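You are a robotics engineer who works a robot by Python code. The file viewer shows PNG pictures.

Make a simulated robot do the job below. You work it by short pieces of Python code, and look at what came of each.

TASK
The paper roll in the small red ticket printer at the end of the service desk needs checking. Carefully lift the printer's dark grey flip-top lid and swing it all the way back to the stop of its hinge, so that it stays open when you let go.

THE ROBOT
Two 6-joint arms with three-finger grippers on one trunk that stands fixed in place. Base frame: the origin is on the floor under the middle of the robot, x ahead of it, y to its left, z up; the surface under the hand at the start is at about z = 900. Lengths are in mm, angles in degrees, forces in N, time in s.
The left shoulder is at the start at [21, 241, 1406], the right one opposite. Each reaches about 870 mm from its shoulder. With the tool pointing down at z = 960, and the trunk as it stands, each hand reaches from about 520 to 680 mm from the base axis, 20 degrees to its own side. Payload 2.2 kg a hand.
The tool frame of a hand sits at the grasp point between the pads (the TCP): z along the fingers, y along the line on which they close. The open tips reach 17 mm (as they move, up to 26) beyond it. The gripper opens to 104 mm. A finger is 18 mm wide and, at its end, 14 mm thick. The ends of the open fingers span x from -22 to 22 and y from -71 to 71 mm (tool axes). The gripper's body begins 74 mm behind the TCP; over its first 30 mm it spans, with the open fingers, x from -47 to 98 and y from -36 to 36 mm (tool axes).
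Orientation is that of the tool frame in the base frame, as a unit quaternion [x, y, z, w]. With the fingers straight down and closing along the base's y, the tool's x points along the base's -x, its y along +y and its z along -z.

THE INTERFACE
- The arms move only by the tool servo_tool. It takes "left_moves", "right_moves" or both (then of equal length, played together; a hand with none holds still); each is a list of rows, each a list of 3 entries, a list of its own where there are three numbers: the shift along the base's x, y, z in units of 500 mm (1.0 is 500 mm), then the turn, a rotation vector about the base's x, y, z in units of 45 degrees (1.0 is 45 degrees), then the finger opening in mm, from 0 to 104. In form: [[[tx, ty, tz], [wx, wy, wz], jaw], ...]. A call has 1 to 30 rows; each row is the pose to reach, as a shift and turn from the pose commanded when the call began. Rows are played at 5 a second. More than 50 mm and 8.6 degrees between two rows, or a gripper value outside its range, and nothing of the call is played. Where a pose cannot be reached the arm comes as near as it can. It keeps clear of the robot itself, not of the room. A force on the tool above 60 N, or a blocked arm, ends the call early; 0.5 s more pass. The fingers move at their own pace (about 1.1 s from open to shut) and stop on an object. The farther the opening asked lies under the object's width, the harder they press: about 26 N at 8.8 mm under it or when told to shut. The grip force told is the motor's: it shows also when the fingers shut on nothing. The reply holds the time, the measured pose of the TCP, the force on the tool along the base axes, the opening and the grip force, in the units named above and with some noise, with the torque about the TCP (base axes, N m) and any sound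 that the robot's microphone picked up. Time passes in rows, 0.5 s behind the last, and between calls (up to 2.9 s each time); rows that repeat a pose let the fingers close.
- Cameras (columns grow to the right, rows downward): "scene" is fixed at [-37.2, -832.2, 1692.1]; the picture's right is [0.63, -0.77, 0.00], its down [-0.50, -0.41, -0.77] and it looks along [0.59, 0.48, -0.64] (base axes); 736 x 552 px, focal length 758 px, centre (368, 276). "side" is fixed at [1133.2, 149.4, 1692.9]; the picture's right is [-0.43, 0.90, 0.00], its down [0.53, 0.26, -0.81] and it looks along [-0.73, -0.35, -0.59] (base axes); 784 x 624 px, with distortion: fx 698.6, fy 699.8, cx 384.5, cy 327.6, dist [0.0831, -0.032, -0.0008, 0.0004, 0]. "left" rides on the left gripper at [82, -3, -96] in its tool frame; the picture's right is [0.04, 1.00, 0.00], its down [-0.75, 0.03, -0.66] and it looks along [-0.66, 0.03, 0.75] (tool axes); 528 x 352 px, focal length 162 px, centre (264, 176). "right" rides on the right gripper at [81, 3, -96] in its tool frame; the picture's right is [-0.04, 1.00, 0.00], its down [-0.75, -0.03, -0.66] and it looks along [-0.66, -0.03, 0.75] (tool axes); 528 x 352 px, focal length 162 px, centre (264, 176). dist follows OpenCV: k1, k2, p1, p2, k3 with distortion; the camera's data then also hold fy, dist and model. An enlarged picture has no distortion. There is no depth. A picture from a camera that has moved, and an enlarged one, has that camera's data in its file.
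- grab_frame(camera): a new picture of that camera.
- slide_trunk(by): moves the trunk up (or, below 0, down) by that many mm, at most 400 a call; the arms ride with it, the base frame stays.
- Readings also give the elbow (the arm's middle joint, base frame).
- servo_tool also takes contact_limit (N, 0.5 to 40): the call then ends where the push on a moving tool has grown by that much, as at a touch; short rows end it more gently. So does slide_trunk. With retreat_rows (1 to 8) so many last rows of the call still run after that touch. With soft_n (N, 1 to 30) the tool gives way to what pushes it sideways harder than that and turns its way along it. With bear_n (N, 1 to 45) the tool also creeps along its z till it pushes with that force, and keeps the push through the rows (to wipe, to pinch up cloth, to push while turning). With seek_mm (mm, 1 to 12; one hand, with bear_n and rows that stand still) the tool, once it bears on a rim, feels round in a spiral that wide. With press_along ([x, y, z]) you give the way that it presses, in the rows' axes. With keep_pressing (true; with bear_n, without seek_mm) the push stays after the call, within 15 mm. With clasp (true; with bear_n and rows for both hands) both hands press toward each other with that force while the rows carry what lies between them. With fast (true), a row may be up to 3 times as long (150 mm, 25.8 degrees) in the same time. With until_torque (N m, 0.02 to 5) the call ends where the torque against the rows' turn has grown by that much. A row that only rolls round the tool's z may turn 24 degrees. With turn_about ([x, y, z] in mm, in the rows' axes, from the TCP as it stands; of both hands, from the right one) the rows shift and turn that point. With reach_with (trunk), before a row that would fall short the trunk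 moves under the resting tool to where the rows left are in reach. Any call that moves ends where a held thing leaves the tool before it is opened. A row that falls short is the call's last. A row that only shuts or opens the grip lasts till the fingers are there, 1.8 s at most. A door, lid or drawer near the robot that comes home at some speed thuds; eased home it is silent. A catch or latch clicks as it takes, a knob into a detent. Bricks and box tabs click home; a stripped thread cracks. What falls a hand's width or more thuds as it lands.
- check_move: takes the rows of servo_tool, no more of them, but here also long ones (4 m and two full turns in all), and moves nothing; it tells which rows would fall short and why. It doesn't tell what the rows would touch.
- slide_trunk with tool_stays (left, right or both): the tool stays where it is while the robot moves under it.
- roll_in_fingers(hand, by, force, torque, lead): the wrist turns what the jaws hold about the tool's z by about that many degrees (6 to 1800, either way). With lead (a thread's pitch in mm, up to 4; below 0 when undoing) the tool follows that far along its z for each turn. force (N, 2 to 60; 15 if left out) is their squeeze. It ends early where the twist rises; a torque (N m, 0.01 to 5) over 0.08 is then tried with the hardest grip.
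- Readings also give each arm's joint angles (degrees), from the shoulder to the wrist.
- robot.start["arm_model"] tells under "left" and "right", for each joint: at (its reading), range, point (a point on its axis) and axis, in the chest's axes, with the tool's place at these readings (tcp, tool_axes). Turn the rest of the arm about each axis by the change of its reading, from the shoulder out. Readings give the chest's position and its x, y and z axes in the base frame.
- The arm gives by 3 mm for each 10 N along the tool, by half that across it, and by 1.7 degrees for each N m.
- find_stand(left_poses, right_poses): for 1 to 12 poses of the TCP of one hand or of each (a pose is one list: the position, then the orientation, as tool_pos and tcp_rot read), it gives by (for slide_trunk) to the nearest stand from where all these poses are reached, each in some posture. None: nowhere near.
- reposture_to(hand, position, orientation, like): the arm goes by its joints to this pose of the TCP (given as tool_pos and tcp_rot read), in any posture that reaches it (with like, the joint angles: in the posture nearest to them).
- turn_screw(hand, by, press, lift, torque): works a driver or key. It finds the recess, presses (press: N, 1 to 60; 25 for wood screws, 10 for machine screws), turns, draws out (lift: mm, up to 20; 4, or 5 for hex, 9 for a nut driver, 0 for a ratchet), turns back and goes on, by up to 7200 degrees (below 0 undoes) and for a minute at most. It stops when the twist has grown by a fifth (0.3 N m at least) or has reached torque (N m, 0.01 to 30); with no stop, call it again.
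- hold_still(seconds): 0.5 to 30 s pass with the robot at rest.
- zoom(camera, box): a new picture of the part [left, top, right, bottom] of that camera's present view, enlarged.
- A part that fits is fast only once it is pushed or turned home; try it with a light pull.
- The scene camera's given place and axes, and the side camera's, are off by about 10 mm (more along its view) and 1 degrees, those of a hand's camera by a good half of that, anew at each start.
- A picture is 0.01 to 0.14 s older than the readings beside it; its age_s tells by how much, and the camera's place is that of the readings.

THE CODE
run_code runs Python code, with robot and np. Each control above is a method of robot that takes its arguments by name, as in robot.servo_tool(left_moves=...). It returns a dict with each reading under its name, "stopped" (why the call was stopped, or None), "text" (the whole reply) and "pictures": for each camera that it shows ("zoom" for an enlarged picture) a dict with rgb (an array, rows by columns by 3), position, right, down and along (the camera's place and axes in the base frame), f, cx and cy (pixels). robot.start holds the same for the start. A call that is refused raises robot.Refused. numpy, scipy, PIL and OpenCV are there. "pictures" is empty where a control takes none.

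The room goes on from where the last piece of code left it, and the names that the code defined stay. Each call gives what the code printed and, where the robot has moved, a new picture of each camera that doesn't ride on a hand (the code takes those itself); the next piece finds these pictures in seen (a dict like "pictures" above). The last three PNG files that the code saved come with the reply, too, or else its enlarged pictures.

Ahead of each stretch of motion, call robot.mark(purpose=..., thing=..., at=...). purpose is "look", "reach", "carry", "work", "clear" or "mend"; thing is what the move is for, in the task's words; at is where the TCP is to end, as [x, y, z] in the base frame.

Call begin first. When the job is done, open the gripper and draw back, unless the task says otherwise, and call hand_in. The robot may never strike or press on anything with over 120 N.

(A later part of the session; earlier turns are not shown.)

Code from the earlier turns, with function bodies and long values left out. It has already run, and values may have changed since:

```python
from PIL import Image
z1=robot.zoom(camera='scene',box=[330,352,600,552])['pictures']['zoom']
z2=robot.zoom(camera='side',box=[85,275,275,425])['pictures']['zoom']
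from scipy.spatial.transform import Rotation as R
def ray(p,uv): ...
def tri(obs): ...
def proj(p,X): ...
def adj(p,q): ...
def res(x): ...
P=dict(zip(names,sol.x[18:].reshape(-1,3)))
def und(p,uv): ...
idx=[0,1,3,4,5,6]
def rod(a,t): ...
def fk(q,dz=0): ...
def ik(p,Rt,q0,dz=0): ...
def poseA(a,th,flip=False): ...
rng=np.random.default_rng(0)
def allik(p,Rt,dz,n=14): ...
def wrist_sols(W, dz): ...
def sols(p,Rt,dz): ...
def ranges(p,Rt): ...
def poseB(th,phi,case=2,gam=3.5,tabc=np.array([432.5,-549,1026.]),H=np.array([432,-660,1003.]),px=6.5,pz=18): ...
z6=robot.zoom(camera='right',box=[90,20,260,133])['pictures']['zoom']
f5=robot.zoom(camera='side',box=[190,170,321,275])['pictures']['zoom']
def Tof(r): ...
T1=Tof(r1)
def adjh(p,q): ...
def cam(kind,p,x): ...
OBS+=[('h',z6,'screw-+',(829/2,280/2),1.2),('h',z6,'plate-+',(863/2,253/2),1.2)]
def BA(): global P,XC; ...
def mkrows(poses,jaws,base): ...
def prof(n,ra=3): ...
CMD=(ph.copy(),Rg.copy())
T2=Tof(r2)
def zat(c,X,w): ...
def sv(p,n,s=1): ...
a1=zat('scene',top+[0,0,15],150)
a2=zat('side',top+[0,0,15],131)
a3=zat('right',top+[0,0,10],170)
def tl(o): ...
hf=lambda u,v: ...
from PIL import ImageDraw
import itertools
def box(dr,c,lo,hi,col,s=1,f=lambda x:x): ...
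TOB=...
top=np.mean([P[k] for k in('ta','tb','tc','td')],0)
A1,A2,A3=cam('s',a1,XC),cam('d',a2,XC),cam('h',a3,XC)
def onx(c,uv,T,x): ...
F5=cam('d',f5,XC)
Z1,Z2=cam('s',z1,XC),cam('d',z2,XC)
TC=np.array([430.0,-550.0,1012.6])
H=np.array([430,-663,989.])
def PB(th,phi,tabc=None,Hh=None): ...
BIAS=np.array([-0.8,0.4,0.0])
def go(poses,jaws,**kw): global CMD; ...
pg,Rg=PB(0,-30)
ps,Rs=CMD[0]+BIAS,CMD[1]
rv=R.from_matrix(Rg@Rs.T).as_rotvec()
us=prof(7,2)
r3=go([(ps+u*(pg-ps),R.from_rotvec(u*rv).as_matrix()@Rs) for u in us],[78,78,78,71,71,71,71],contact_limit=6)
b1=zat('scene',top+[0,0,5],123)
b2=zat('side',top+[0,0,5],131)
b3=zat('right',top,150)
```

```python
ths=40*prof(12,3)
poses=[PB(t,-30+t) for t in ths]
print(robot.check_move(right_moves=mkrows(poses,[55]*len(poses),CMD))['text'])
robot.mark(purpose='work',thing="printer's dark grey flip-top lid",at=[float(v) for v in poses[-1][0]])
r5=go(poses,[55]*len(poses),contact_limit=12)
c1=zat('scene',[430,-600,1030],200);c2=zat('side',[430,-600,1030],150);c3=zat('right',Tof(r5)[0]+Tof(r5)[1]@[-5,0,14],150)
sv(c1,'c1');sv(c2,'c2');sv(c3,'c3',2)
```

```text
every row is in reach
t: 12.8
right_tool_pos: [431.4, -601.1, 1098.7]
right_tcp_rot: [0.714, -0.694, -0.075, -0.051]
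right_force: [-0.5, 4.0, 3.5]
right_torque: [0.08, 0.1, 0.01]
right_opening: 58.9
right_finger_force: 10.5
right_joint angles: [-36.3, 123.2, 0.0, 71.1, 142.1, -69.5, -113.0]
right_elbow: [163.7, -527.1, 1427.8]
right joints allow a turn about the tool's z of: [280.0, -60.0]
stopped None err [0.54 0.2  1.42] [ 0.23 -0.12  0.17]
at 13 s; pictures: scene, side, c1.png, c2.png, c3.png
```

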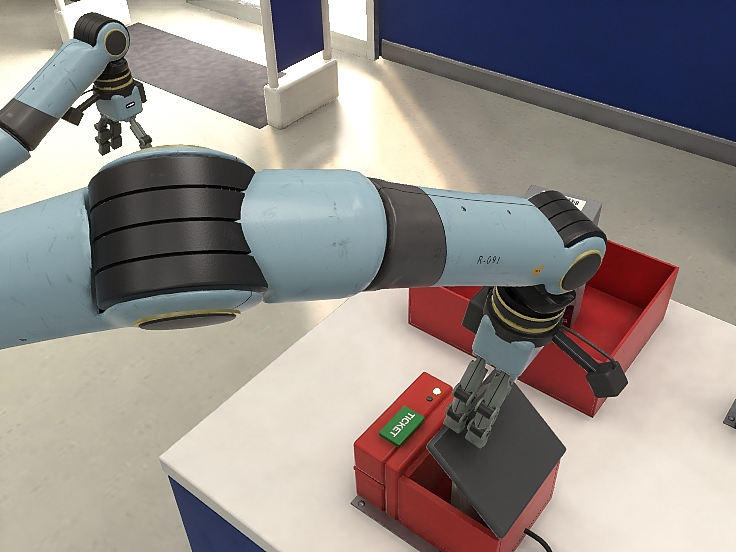

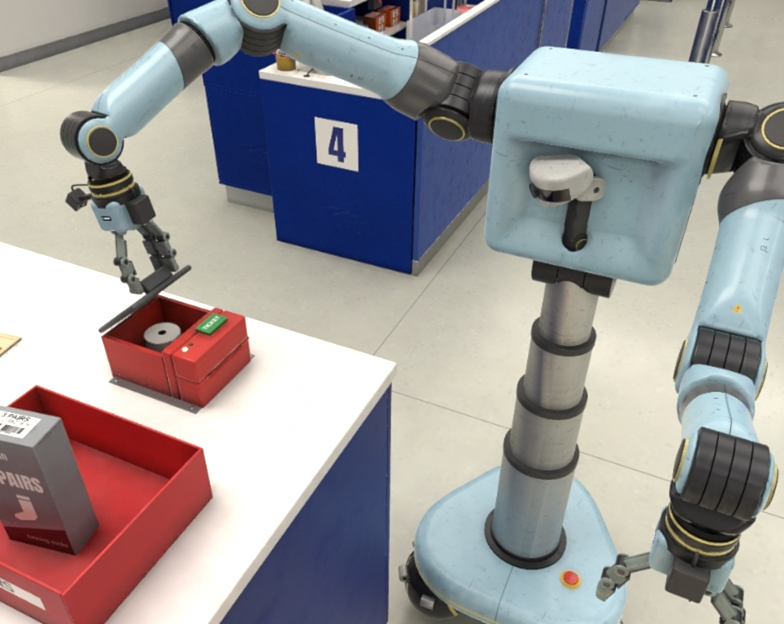

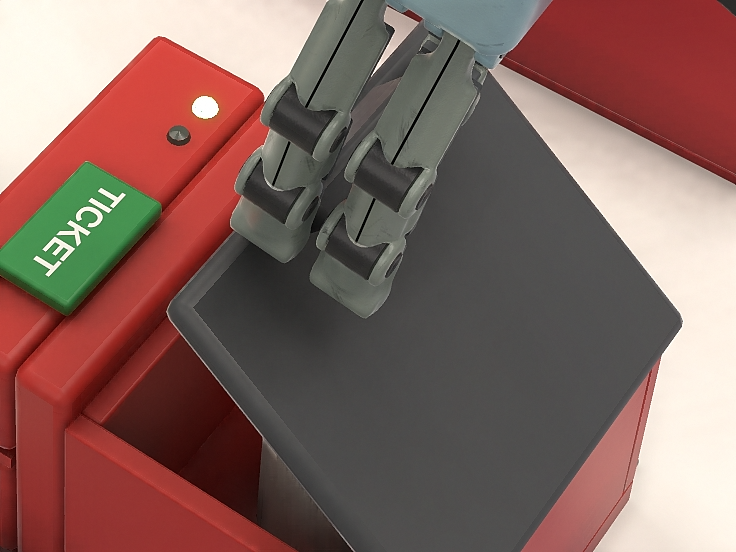

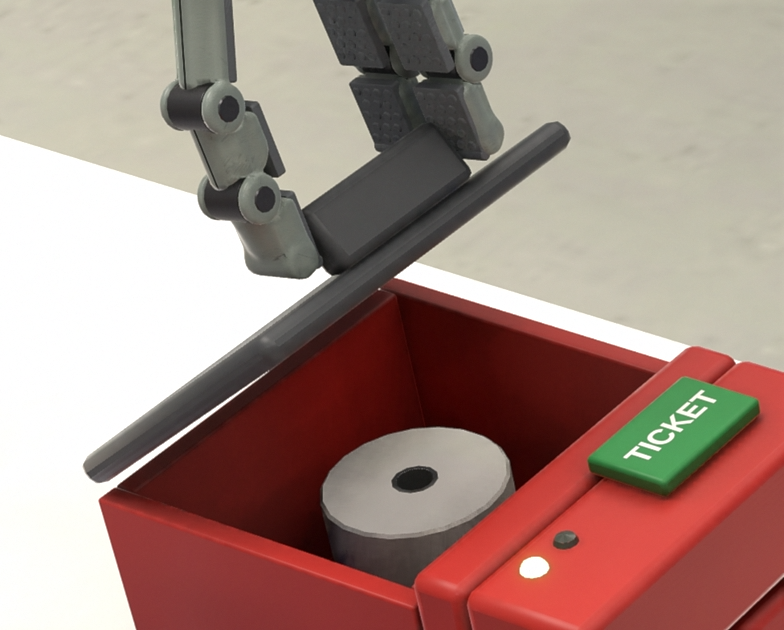

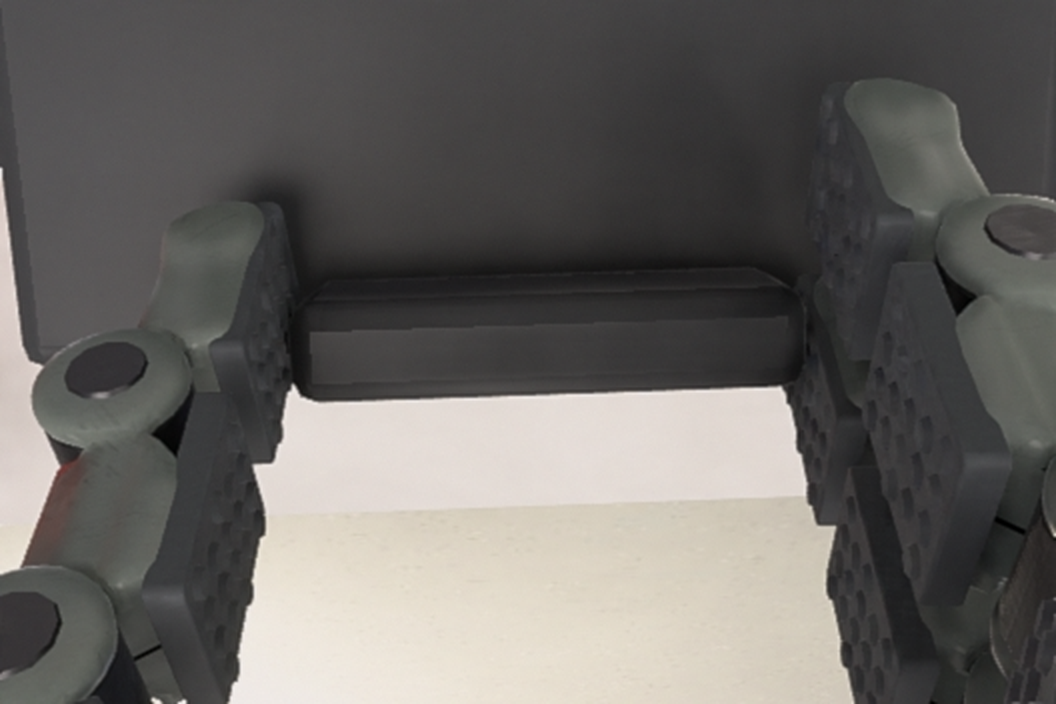

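```python
from scipy.spatial import ConvexHull
sph=rng.normal(size=(300,3));sph/=np.linalg.norm(sph,axis=1)[:,None]
def rbox(lo,hi,r): return np.vstack([np.array(v)+r*sph for v in itertools.product(*zip(np.array(lo)+r,np.array(hi)-r))])
LID=rbox([359.7,-665.3,986],[499.3,-544.8,996],4);TAB=rbox([400,-555.7,993],[460.3,-543.8,1018],3)
def outline(dr,c,Xs,th,Hh,col,s):
    X=(Xs-Hh)@rod([1,0,0],th).T+Hh;uv=(proj(c,X).T)*s;h=ConvexHull(uv).vertices;dr.line([tuple(uv[i]) for i in np.r_[h,h[0]]],fill=col)
def ov(n,k,p,items,s=2):
    im=Image.fromarray(p['rgb']);im=im.resize((im.width*s,im.height*s),Image.LANCZOS);dr=ImageDraw.Draw(im);c=cam(k,p,XC)
    for th,Hh,col in items:
        outline(dr,c,LID,th,np.array(Hh),col,s);outline(dr,c,TAB,th,np.array(Hh),col,s)
    im.save(n+'.png')
ov('o1','d',z2,[(0,[430,-665.3,991],'cyan')])
ov('o2','d',c2,[(40,[430,-665.3,991],'cyan'),(40,[430,-665.3,986],'yellow')])
ov('o3','s',c1,[(40,[430,-665.3,991],'cyan'),(40,[430,-665.3,986],'yellow')])
```

```text
at 13 s; pictures: o1.png, o2.png, o3.png
```

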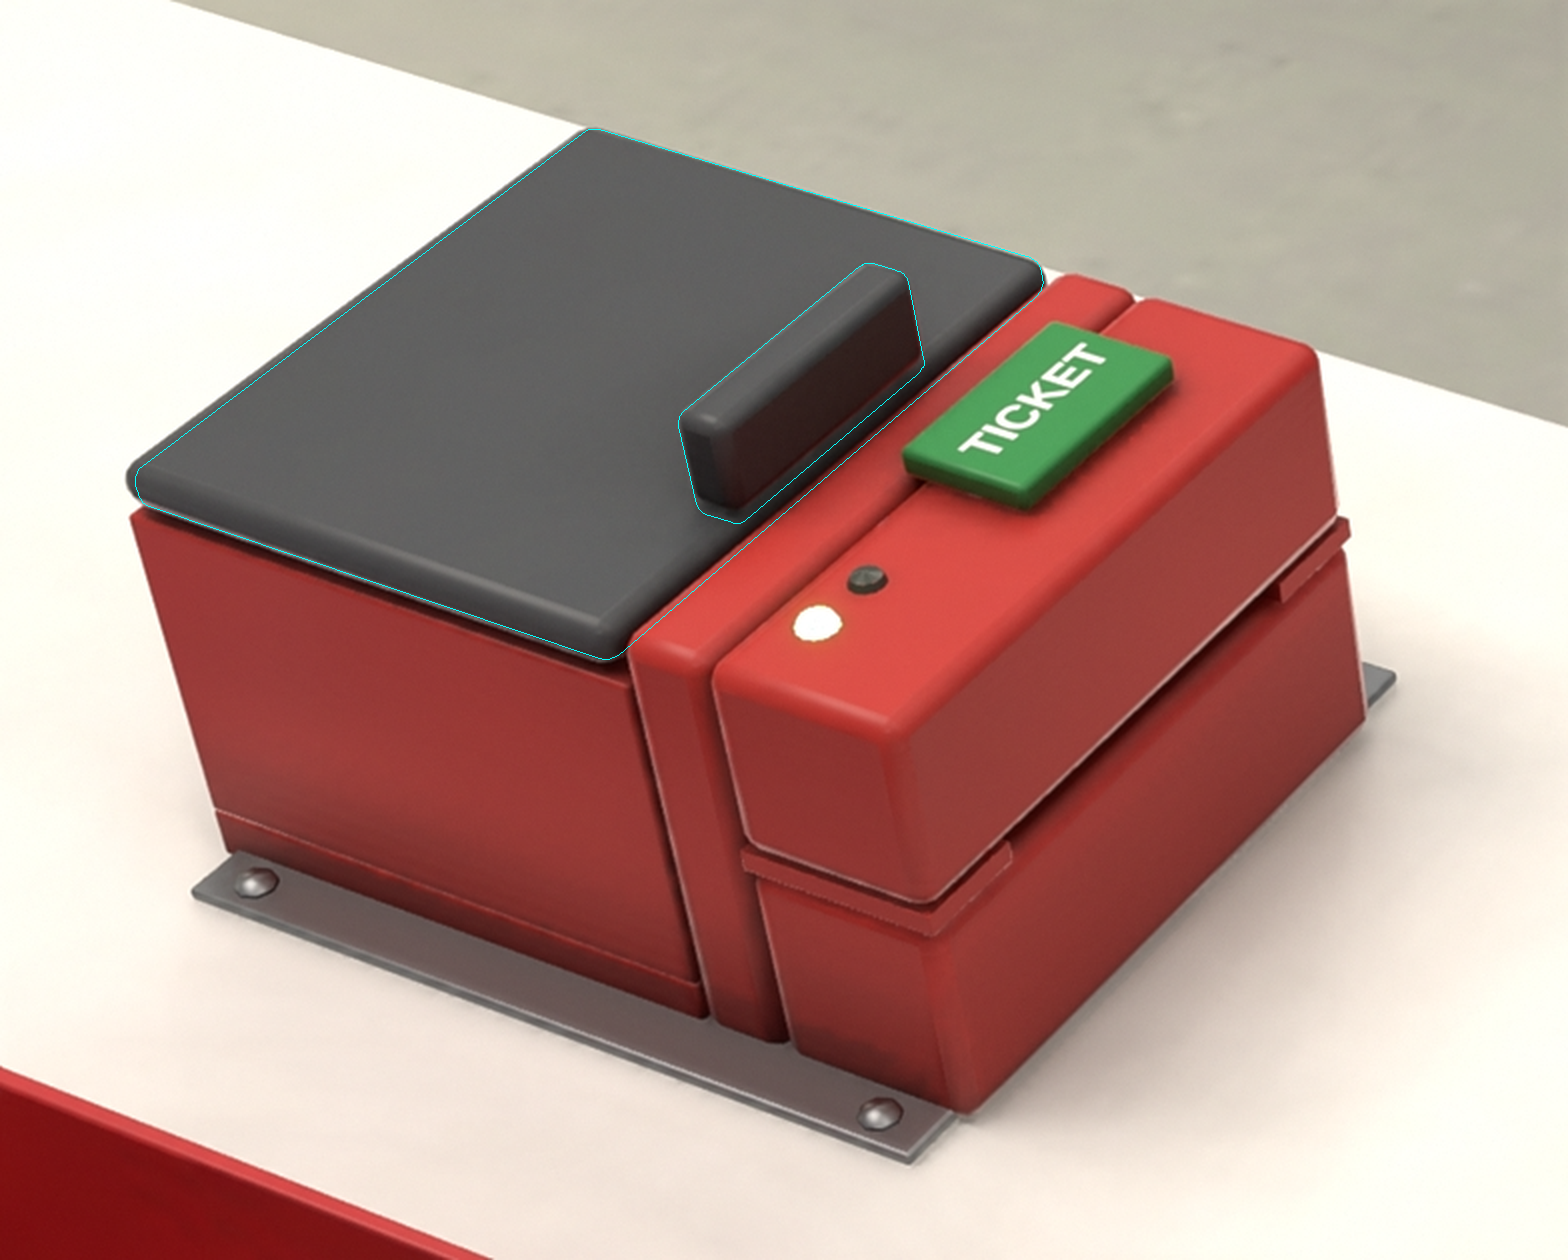

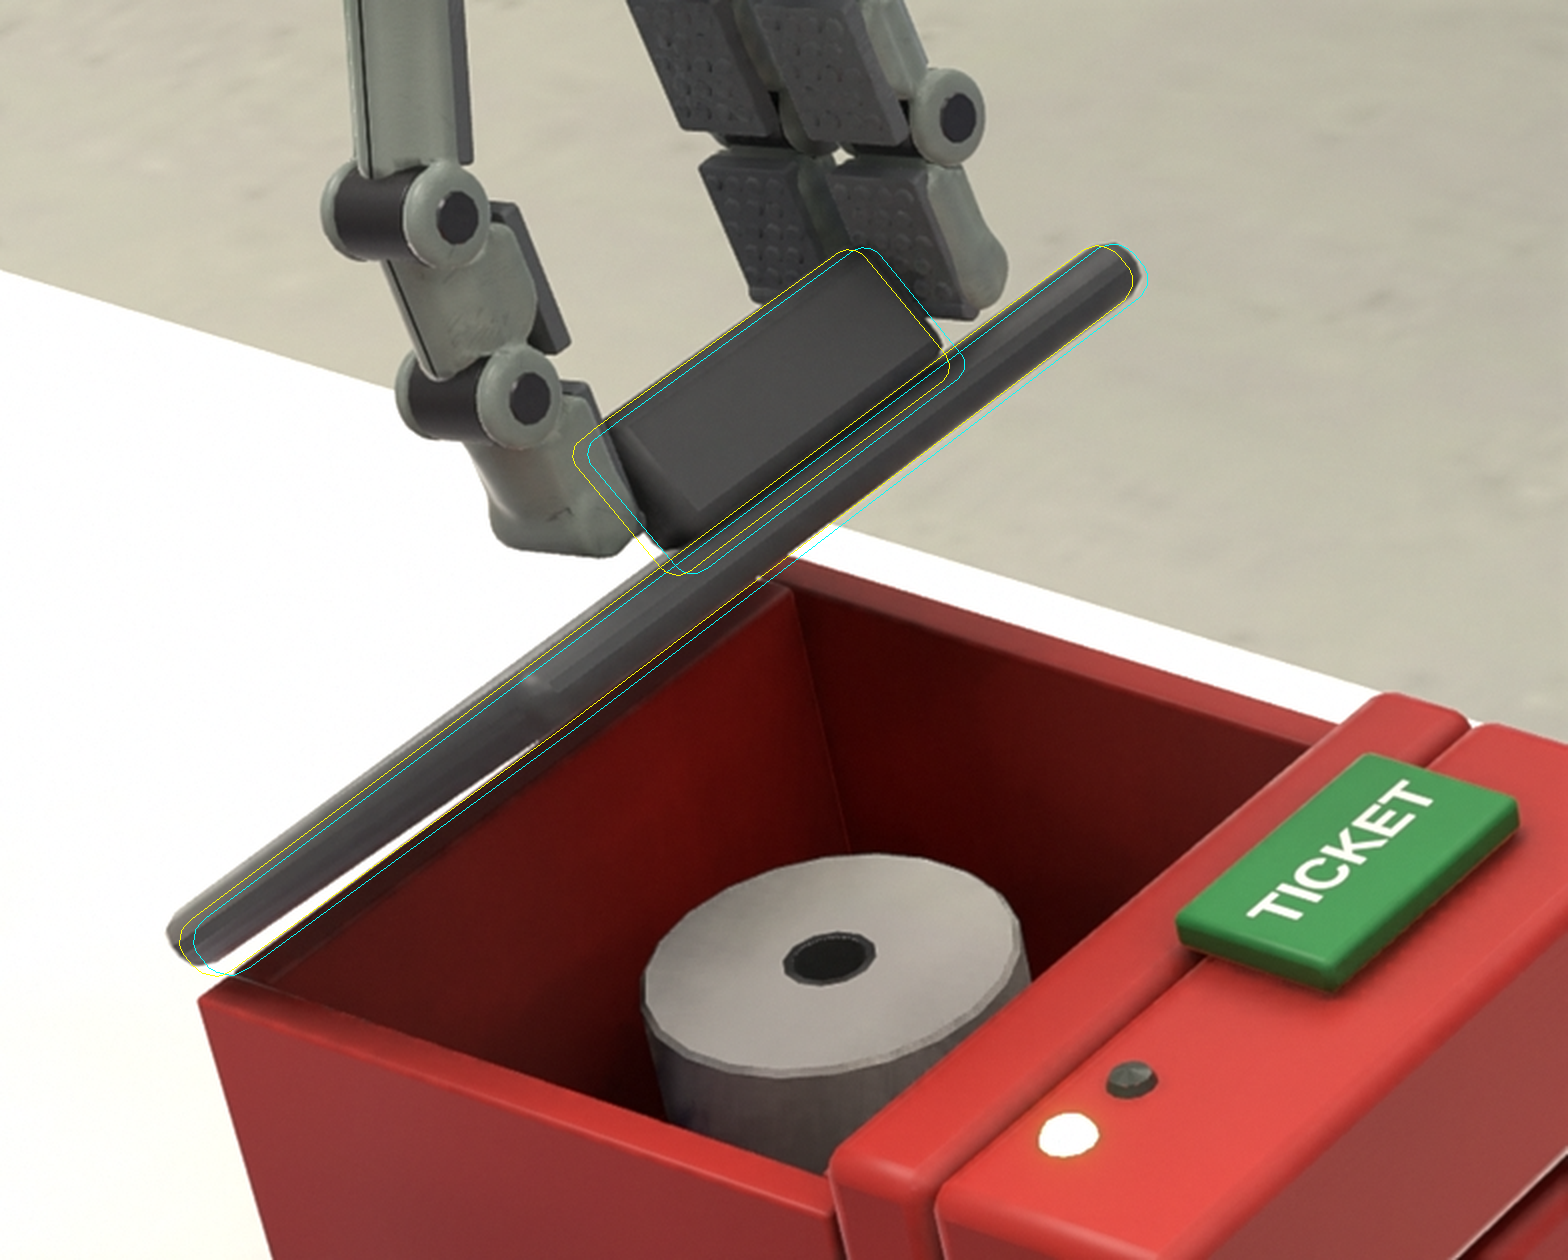

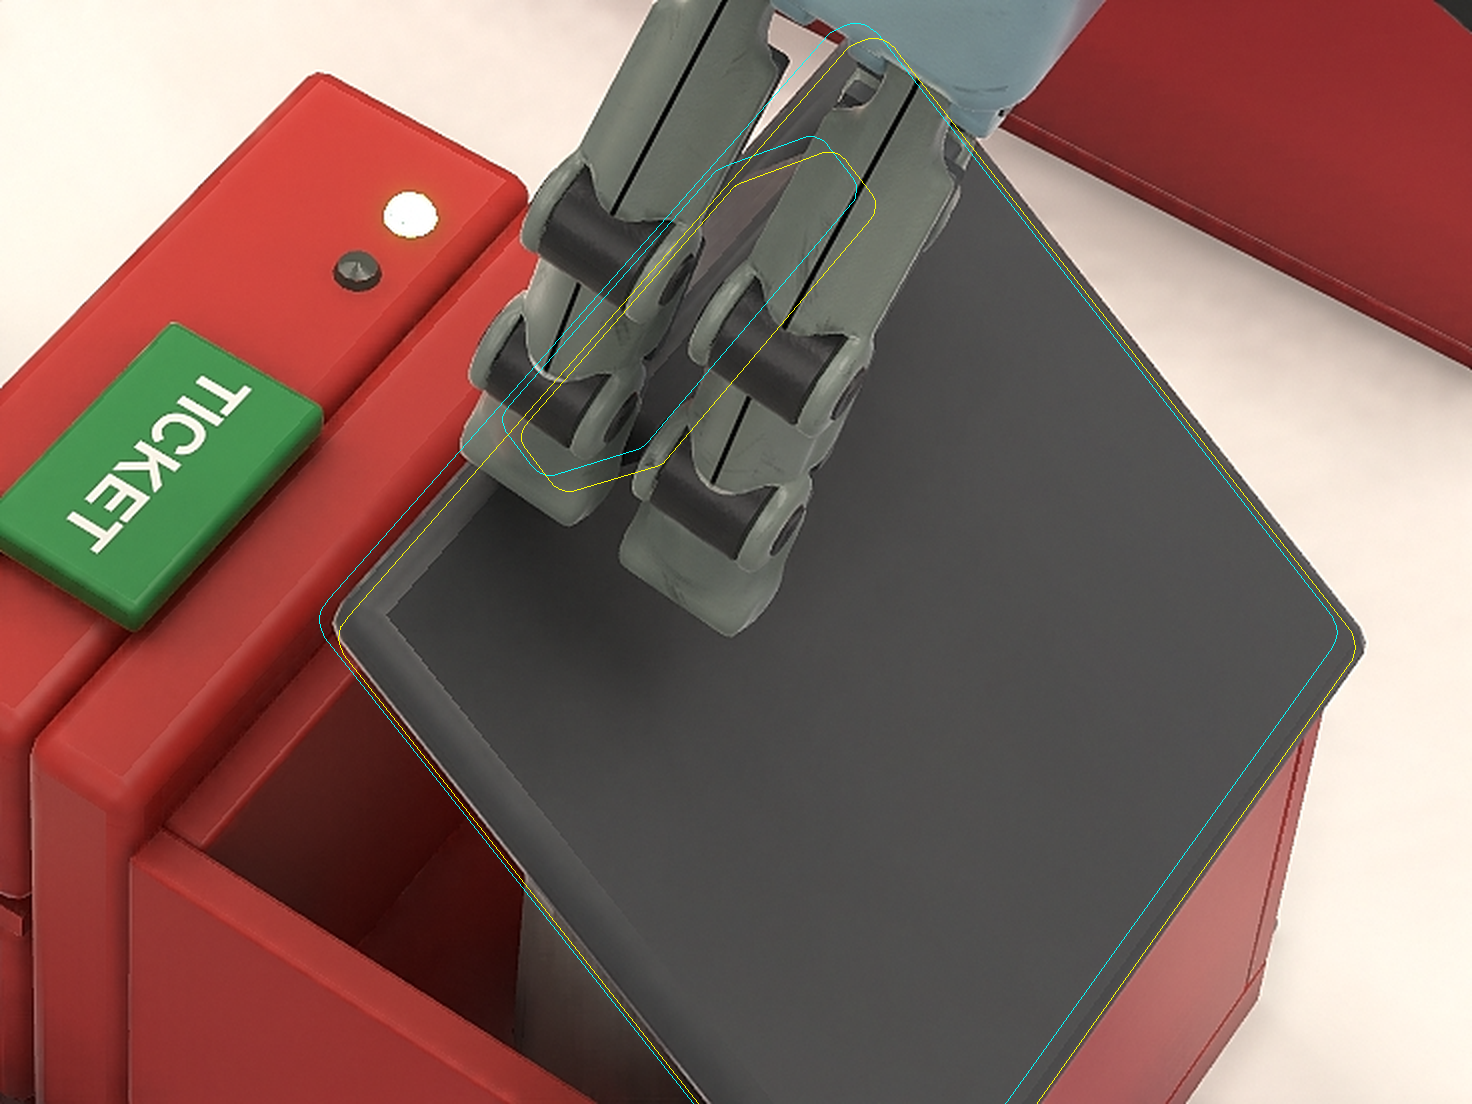

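```python
H=np.array([430,-669.3,986.3]);TC=np.array([430.0,-550.0,1013.0]);BIAS=np.array([-0.4,0.2,0.0])
PHI=lambda t:np.interp(t,[38,55,80,95,110,125],[10,12,11,7,2,-4])
print(PB(38,10)[0],CMD[0])
print(robot.check_move(right_moves=mkrows([PB(t,PHI(t)) for t in range(45,131,5)],[55]*18,CMD))['text'])
ths=38+37*prof(12,3)
poses=[PB(t,PHI(t)) for t in ths]
robot.mark(purpose='work',thing="printer's dark grey flip-top lid",at=[float(v) for v in poses[-1][0]])
r6=go(poses,[55]*len(poses),contact_limit=12)
c1=zat('scene',[430,-650,1070],200);c2=zat('side',[430,-650,1060],150);c3=zat('right',Tof(r6)[0]+Tof(r6)[1]@[-5,0,14],150)
ov('o2','d',c2,[(75,H,'cyan')],1);ov('o1','s',c1,[(75,H,'cyan')],1);sv(c3,'c3',2)
```

```text
[ 430.86 -601.42 1098.36] [ 431.66 -601.7  1097.28]
every row is in reach
t: 16.4
right_tool_pos: [431.8, -674.2, 1123.6]
right_tcp_rot: [0.72, -0.687, -0.073, -0.065]
right_force: [0.3, 0.8, -3.0]
right_torque: [0.03, -0.32, 0.02]
right_opening: 58.9
right_finger_force: 9.2
right_joint angles: [-45.9, 124.4, 0.0, 49.0, 152.7, -79.7, -129.4]
right_elbow: [187.7, -524.6, 1407.7]
right joints allow a turn about the tool's z of: [300.0, -40.0]
stopped None err [ 1.18  0.07 -2.22] [ 0.01 -0.26  0.31]
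at 16 s; pictures: scene, side, o2.png, o1.png, c3.png
```

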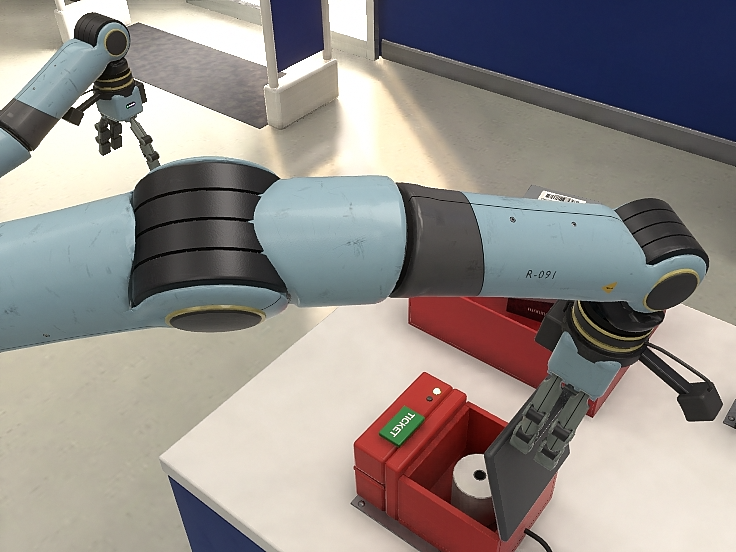

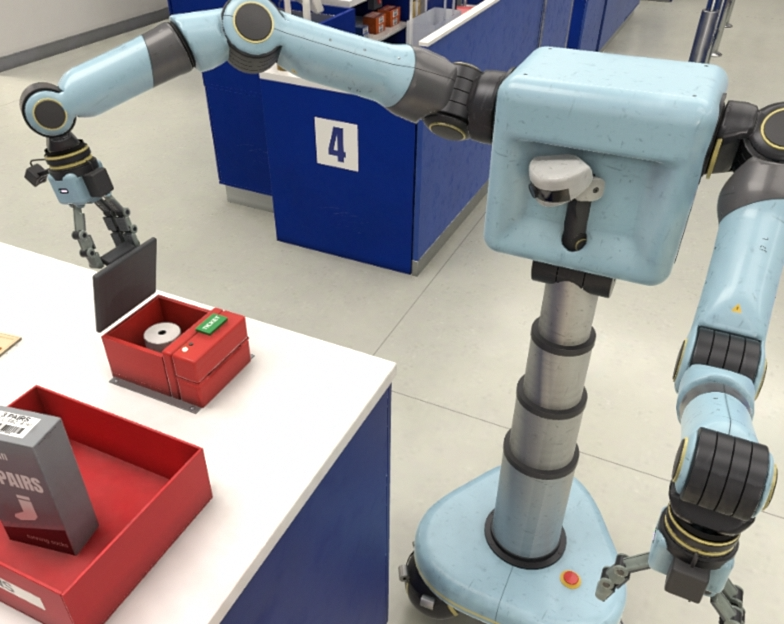

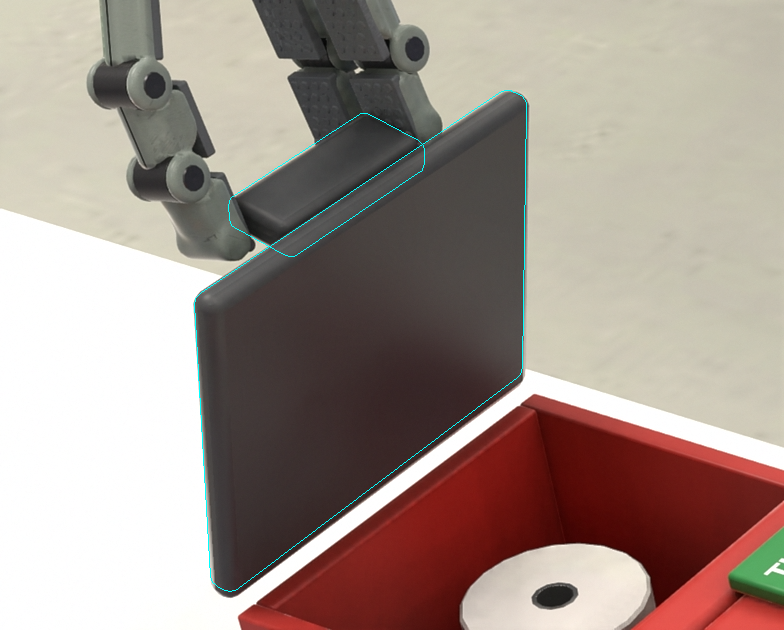

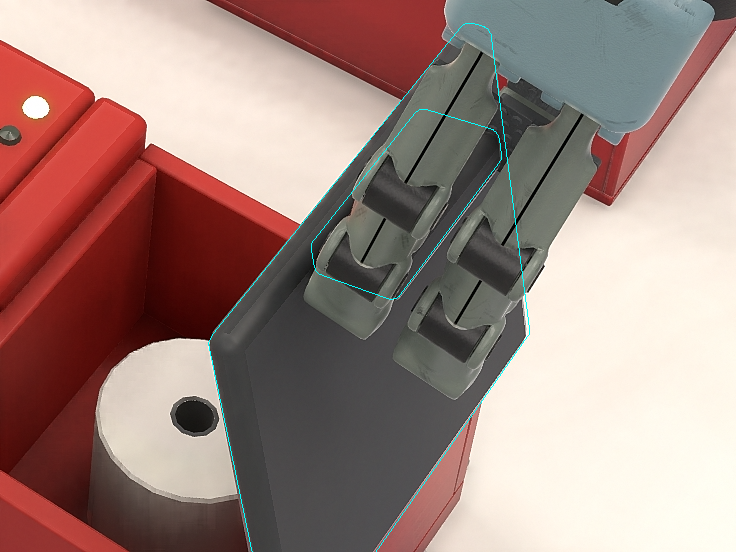

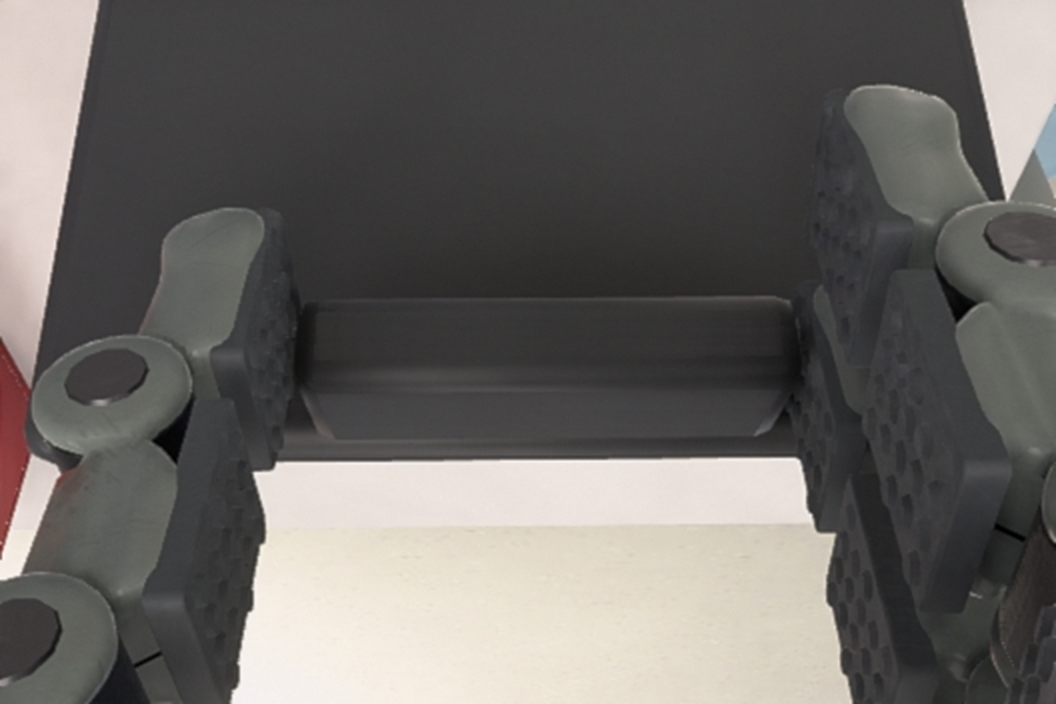

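```python
PHI=lambda t:np.interp(t,[75,95,110,125],[11.2,9,4.5,-1.5])
BIAS=np.array([0.3,0.2,0.0])
ths=75+np.cumsum([1.3,2.3,2.8,2.8,2.8,2.8,2.6,2.2,1.8,1.3]+[0.9]*20)
def PC(t): return PB(t,PHI(t),tabc=TC-np.array([0,1,0.2])*np.interp(t,[75,80,100],[0.5,1.5,2.0]))
poses=[PC(t) for t in ths]
q=np.array(r6['right_joint angles'])[idx]
for t in(85,95,105,116,125):
    q,e=ik(*PC(t),q);print(t,q.round(),round(e,1))
ck=robot.check_move(right_moves=mkrows(poses,[55]*30,CMD))['text'];print(ck,ths[-1])
if 'every row' in ck:
    robot.mark(purpose='work',thing="printer's dark grey flip-top lid",at=[float(v) for v in poses[-1][0]])
    r7=go(poses,[55]*30,contact_limit=4)
    T=Tof(r7);pv=T[0]+T[1]@[-6.5,0,19]-H;th=np.degrees(np.arctan2(pv[2],pv[1]))-12.65;print('theta',th,np.hypot(pv[1],pv[2]))
    c1=zat('scene',[430,-690,1060],220);c2=zat('side',[430,-690,1060],160);c3=zat('right',T[0]+T[1]@[-5,0,14],150)
    ov('o2','d',c2,[(th,H,'cyan')],1);ov('o1','s',c1,[(th,H,'cyan')],1);sv(c3,'c3',2)
```

```text
85 [ -52.  125.   41.  157.  -82. -134.] 0.0
95 [ -59.  126.   33.  162.  -84. -138.] 0.0
105 [ -63.  126.   28.  163.  -83. -140.] 0.0
116 [ -65.  126.   27.  163.  -79. -140.] 0.0
125 [ -65.  125.   29.  160.  -74. -139.] 0.0
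every row is in reach 115.69999999999997
t: 17.9
right_tool_pos: [430.6, -688.5, 1123.9]
right_tcp_rot: [0.72, -0.688, -0.067, -0.06]
right_force: [3.8, 0.2, -1.2]
right_torque: [-0.06, 0.25, 0.01]
right_opening: 58.9
right_finger_force: 9.2
right_joint angles: [-48.6, 124.7, 0.0, 45.1, 154.2, -80.5, -131.6]
right_elbow: [195.6, -522.5, 1397.4]
right joints allow a turn about the tool's z of: [300.0, -40.0]
stopped in row 5 (right hand): the force on the tool changed by as much as was asked; the commanded pose now lies on the row's line, as far along as the tool got
stopped stopped in row 5 (right hand): the force on the tool changed by as much as was asked; the commanded pose now lies on the row's line, as far along as the tool got err [ 0.67 62.6  24.58] [8.05 1.76 0.43]
theta 81.8347647041318 120.44015605994663
at 18 s; pictures: scene, side, o2.png, o1.png, c3.png
```

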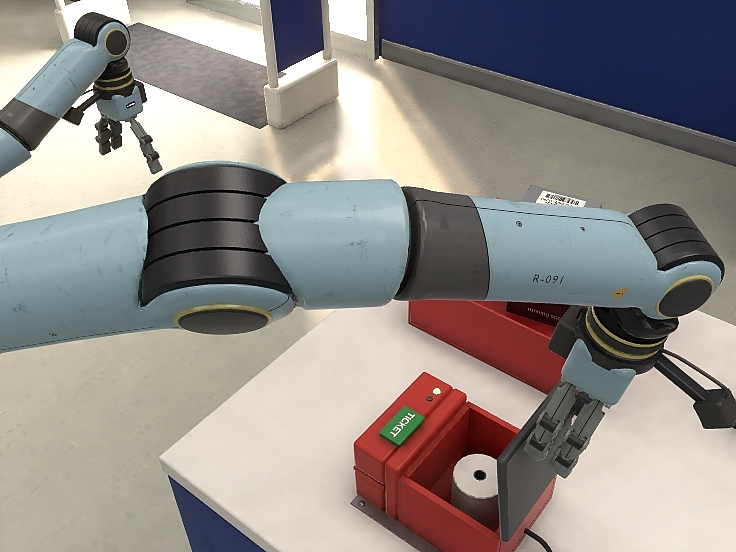

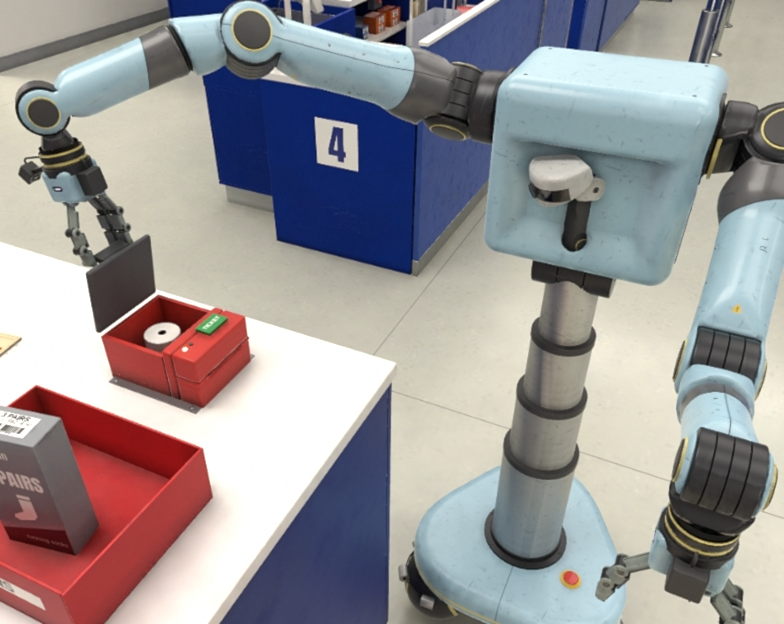

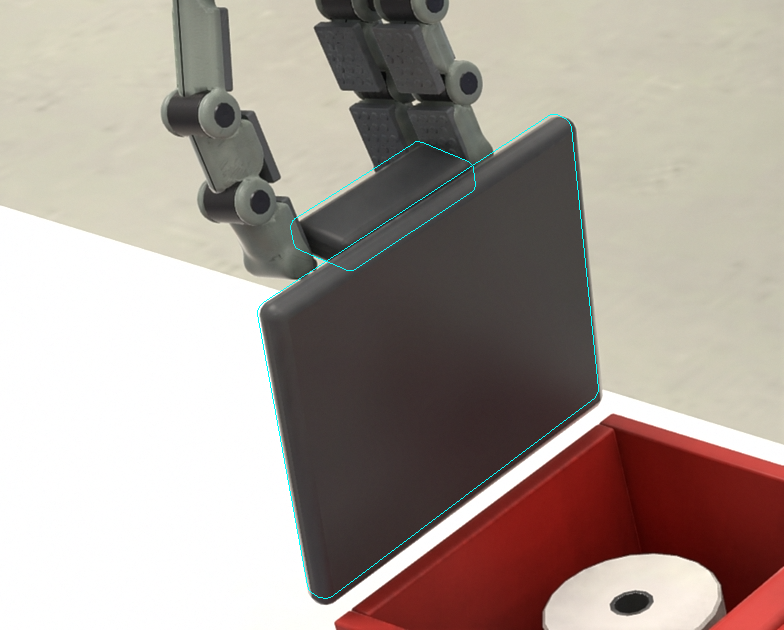

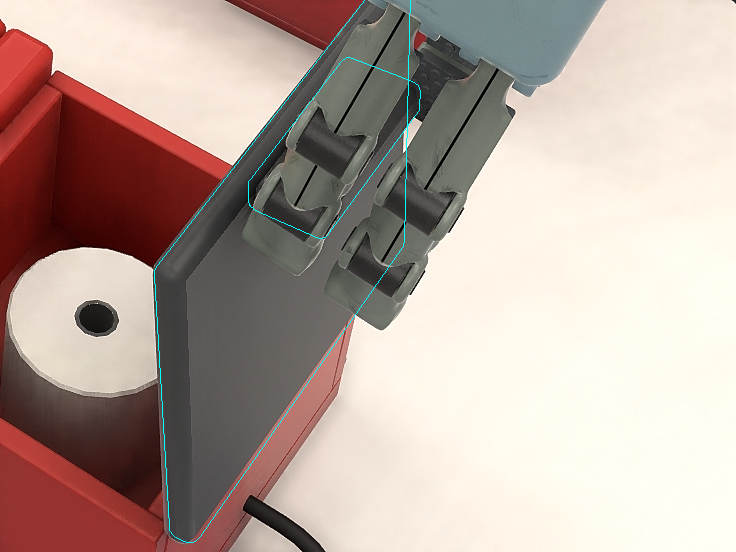

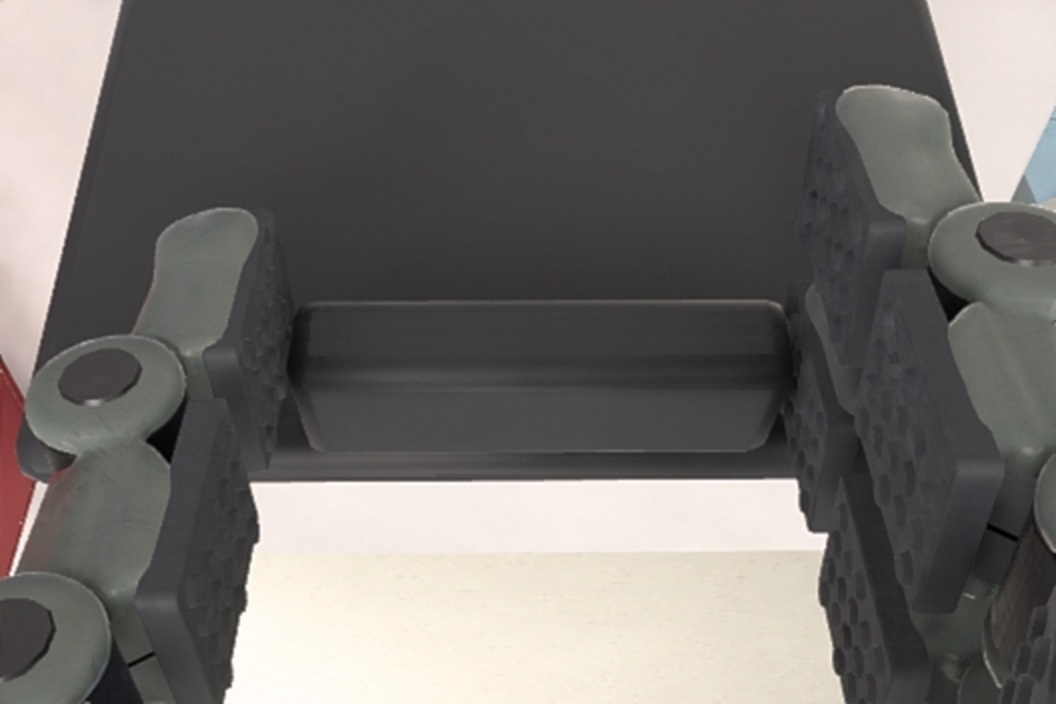

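```python
pc=PC(th);CMD=(pc[0]-BIAS,pc[1]);print(CMD[0])
BIAS=np.array([-0.3,0.2,0.0])
ths=th+np.cumsum([1.2,2.2,2.6,2.6,2.4,2.0,1.5]+[0.9]*21)
poses=[PC(t) for t in ths];print(ths[-1])
robot.mark(purpose='work',thing="printer's dark grey flip-top lid",at=[float(v) for v in poses[-1][0]])
r8=go(poses,[55]*len(poses),contact_limit=7)
def look(r):
    global th,c1,c2,c3
    T=Tof(r);pv=T[0]+T[1]@[-6.5,0,19]-H;th=np.degrees(np.arctan2(pv[2],pv[1]))-12.65;print('theta',th,np.hypot(pv[1],pv[2]))
    c1=zat('scene',[430,-700,1060],220);c2=zat('side',[430,-700,1060],160);c3=zat('right',T[0]+T[1]@[-5,0,14],150)
    ov('o2','d',c2,[(th,H,'cyan')],1);ov('o1','s',c1,[(th,H,'cyan')],1);sv(c3,'c3',2)
look(r8)
```

```text
[ 430.23 -688.73 1124.11]
115.23476470413178
t: 21.6
right_tool_pos: [429.4, -725.5, 1114.8]
right_tcp_rot: [0.721, -0.69, -0.039, -0.046]
right_force: [1.1, 3.8, 1.1]
right_torque: [0.0, 0.23, 0.04]
right_opening: 58.9
right_finger_force: 9.3
right_joint angles: [-58.4, 125.4, 0.0, 33.0, 160.3, -81.6, -138.1]
right_elbow: [209.8, -519.3, 1371.9]
right joints allow a turn about the tool's z of: [310.0, -30.0]
stopped in row 15 (right hand): the force on the tool changed by as much as was asked; the commanded pose now lies on the row's line, as far along as the tool got
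stopped stopped in row 15 (right hand): the force on the tool changed by as much as was asked; the commanded pose now lies on the row's line, as far along as the tool got err [-0.54 24.89 14.9 ] [4.48 0.53 0.28]
theta 100.6134010913452 120.18819770598715
at 22 s; pictures: scene, side, o2.png, o1.png, c3.png
```

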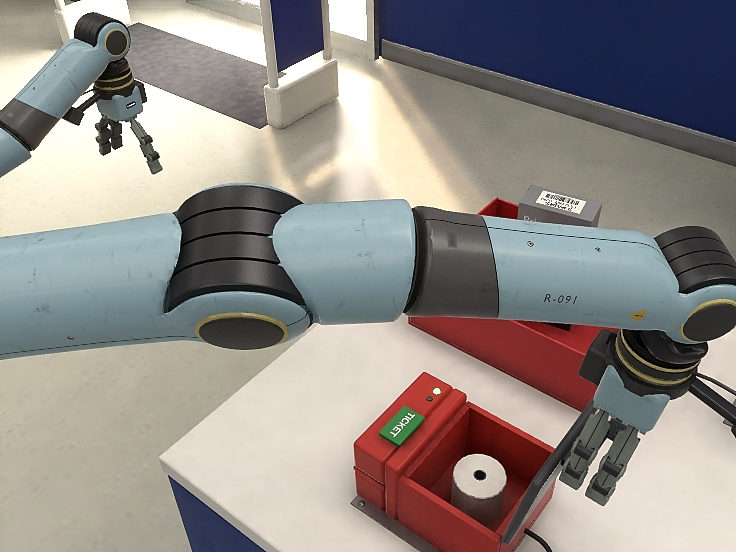

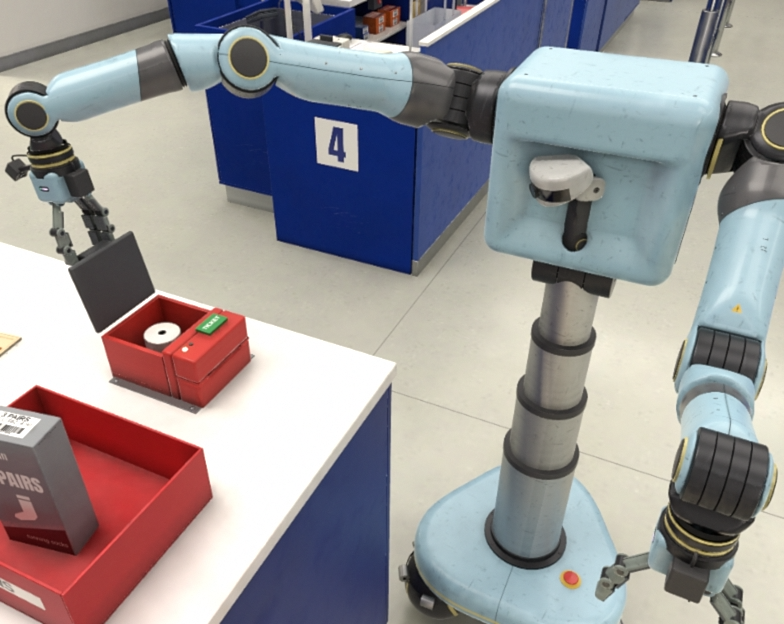

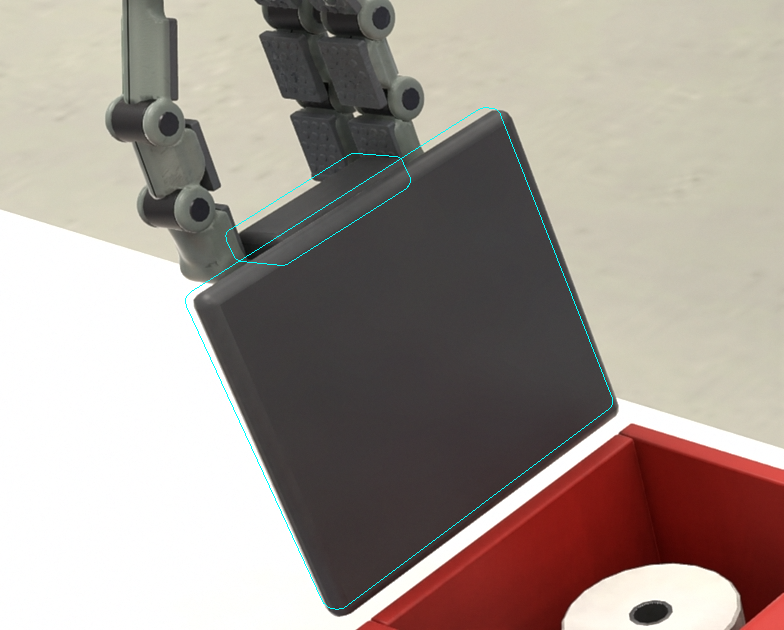

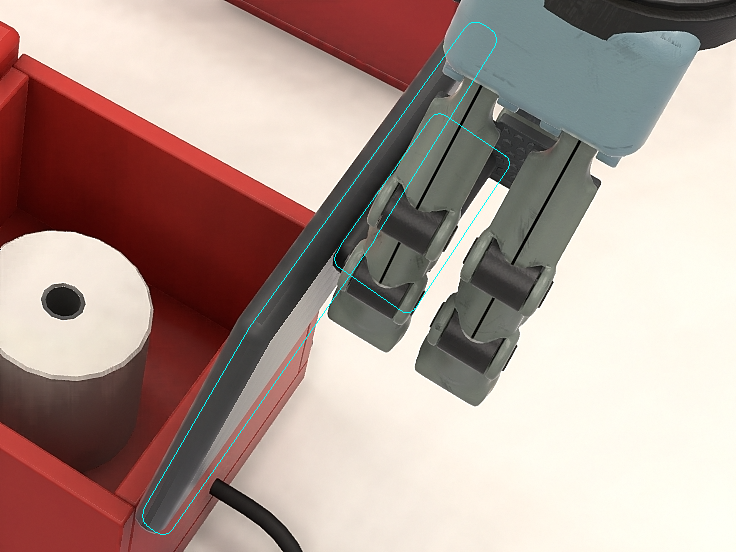

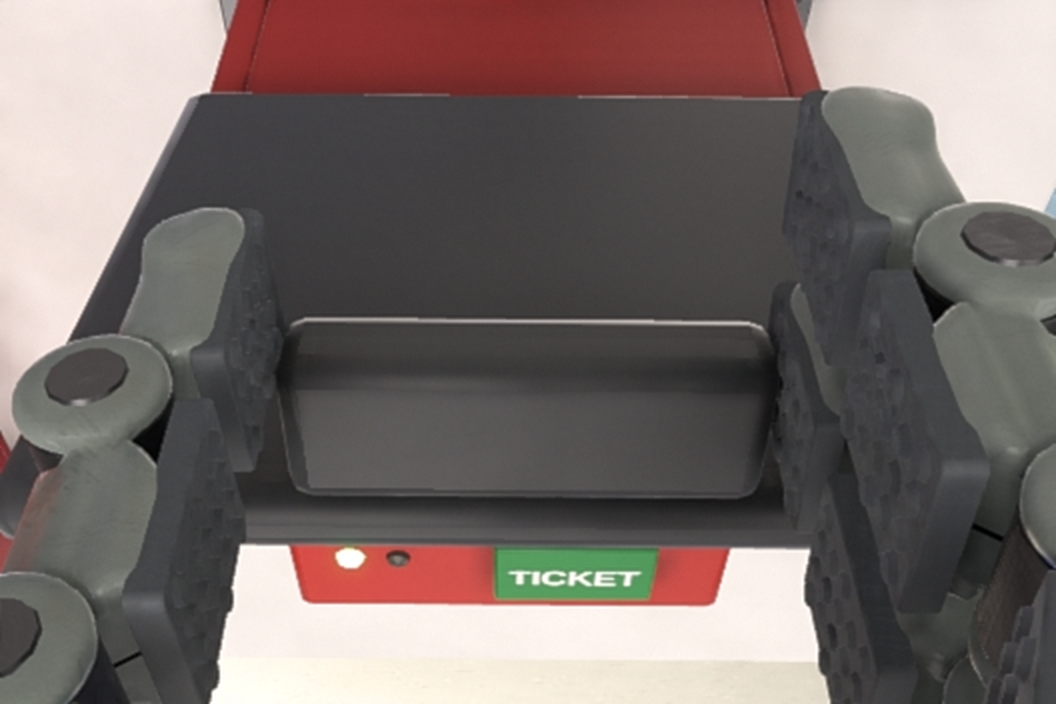

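```python
ps,Rs=CMD[0]+BIAS,CMD[1]
offs=[(0,0,0,0),(0,-2,5,0),(0,-5,15,-.5),(0,-7,31,-2),(-2,-4,52,-4),(-5,3,73,-6),(-8,10,90,-7),(-10,14,99,-7.5)]
poses=[(ps+np.array(o[:3]),rod([1,0,0],o[3])@Rs) for o in offs]
jaws=[80,84,90,96,104,104,104,104]
ck=robot.check_move(right_moves=mkrows([(p-BIAS,Rt) for p,Rt in poses],jaws,CMD))['text'];print(ck)
if 'every row' in ck:
    robot.mark(purpose='clear',thing="printer's dark grey flip-top lid",at=[float(v) for v in poses[-1][0]])
    r9=go(poses,jaws)
    e1=zat('scene',[430,-700,1060],220);e2=zat('side',[430,-700,1060],160)
    ov('o1','s',e1,[(99.4,H,'cyan')],1);ov('o2','d',e2,[(99.4,H,'cyan')],1);ov('o3','d',c2,[(99.4,H,'cyan')],1)
```

```text
every row is in reach
t: 23.8
right_tool_pos: [419.6, -712.3, 1214.9]
right_tcp_rot: [0.722, -0.691, 0.01, 0.006]
right_force: [-0.4, 0.2, 0.2]
right_torque: [-0.02, 0.01, 0.03]
right_opening: 104.3
right_finger_force: 0.0
right_joint angles: [-32.0, 124.7, 0.0, 50.7, 135.3, -81.9, -124.1]
right_elbow: [161.2, -521.8, 1440.9]
right joints allow a turn about the tool's z of: [290.0, -40.0]
stopped None err [ 0.2 -0.8  1.1] [-0.69  0.06 -0.03]
at 24 s; pictures: scene, side, o1.png, o2.png, o3.png
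```

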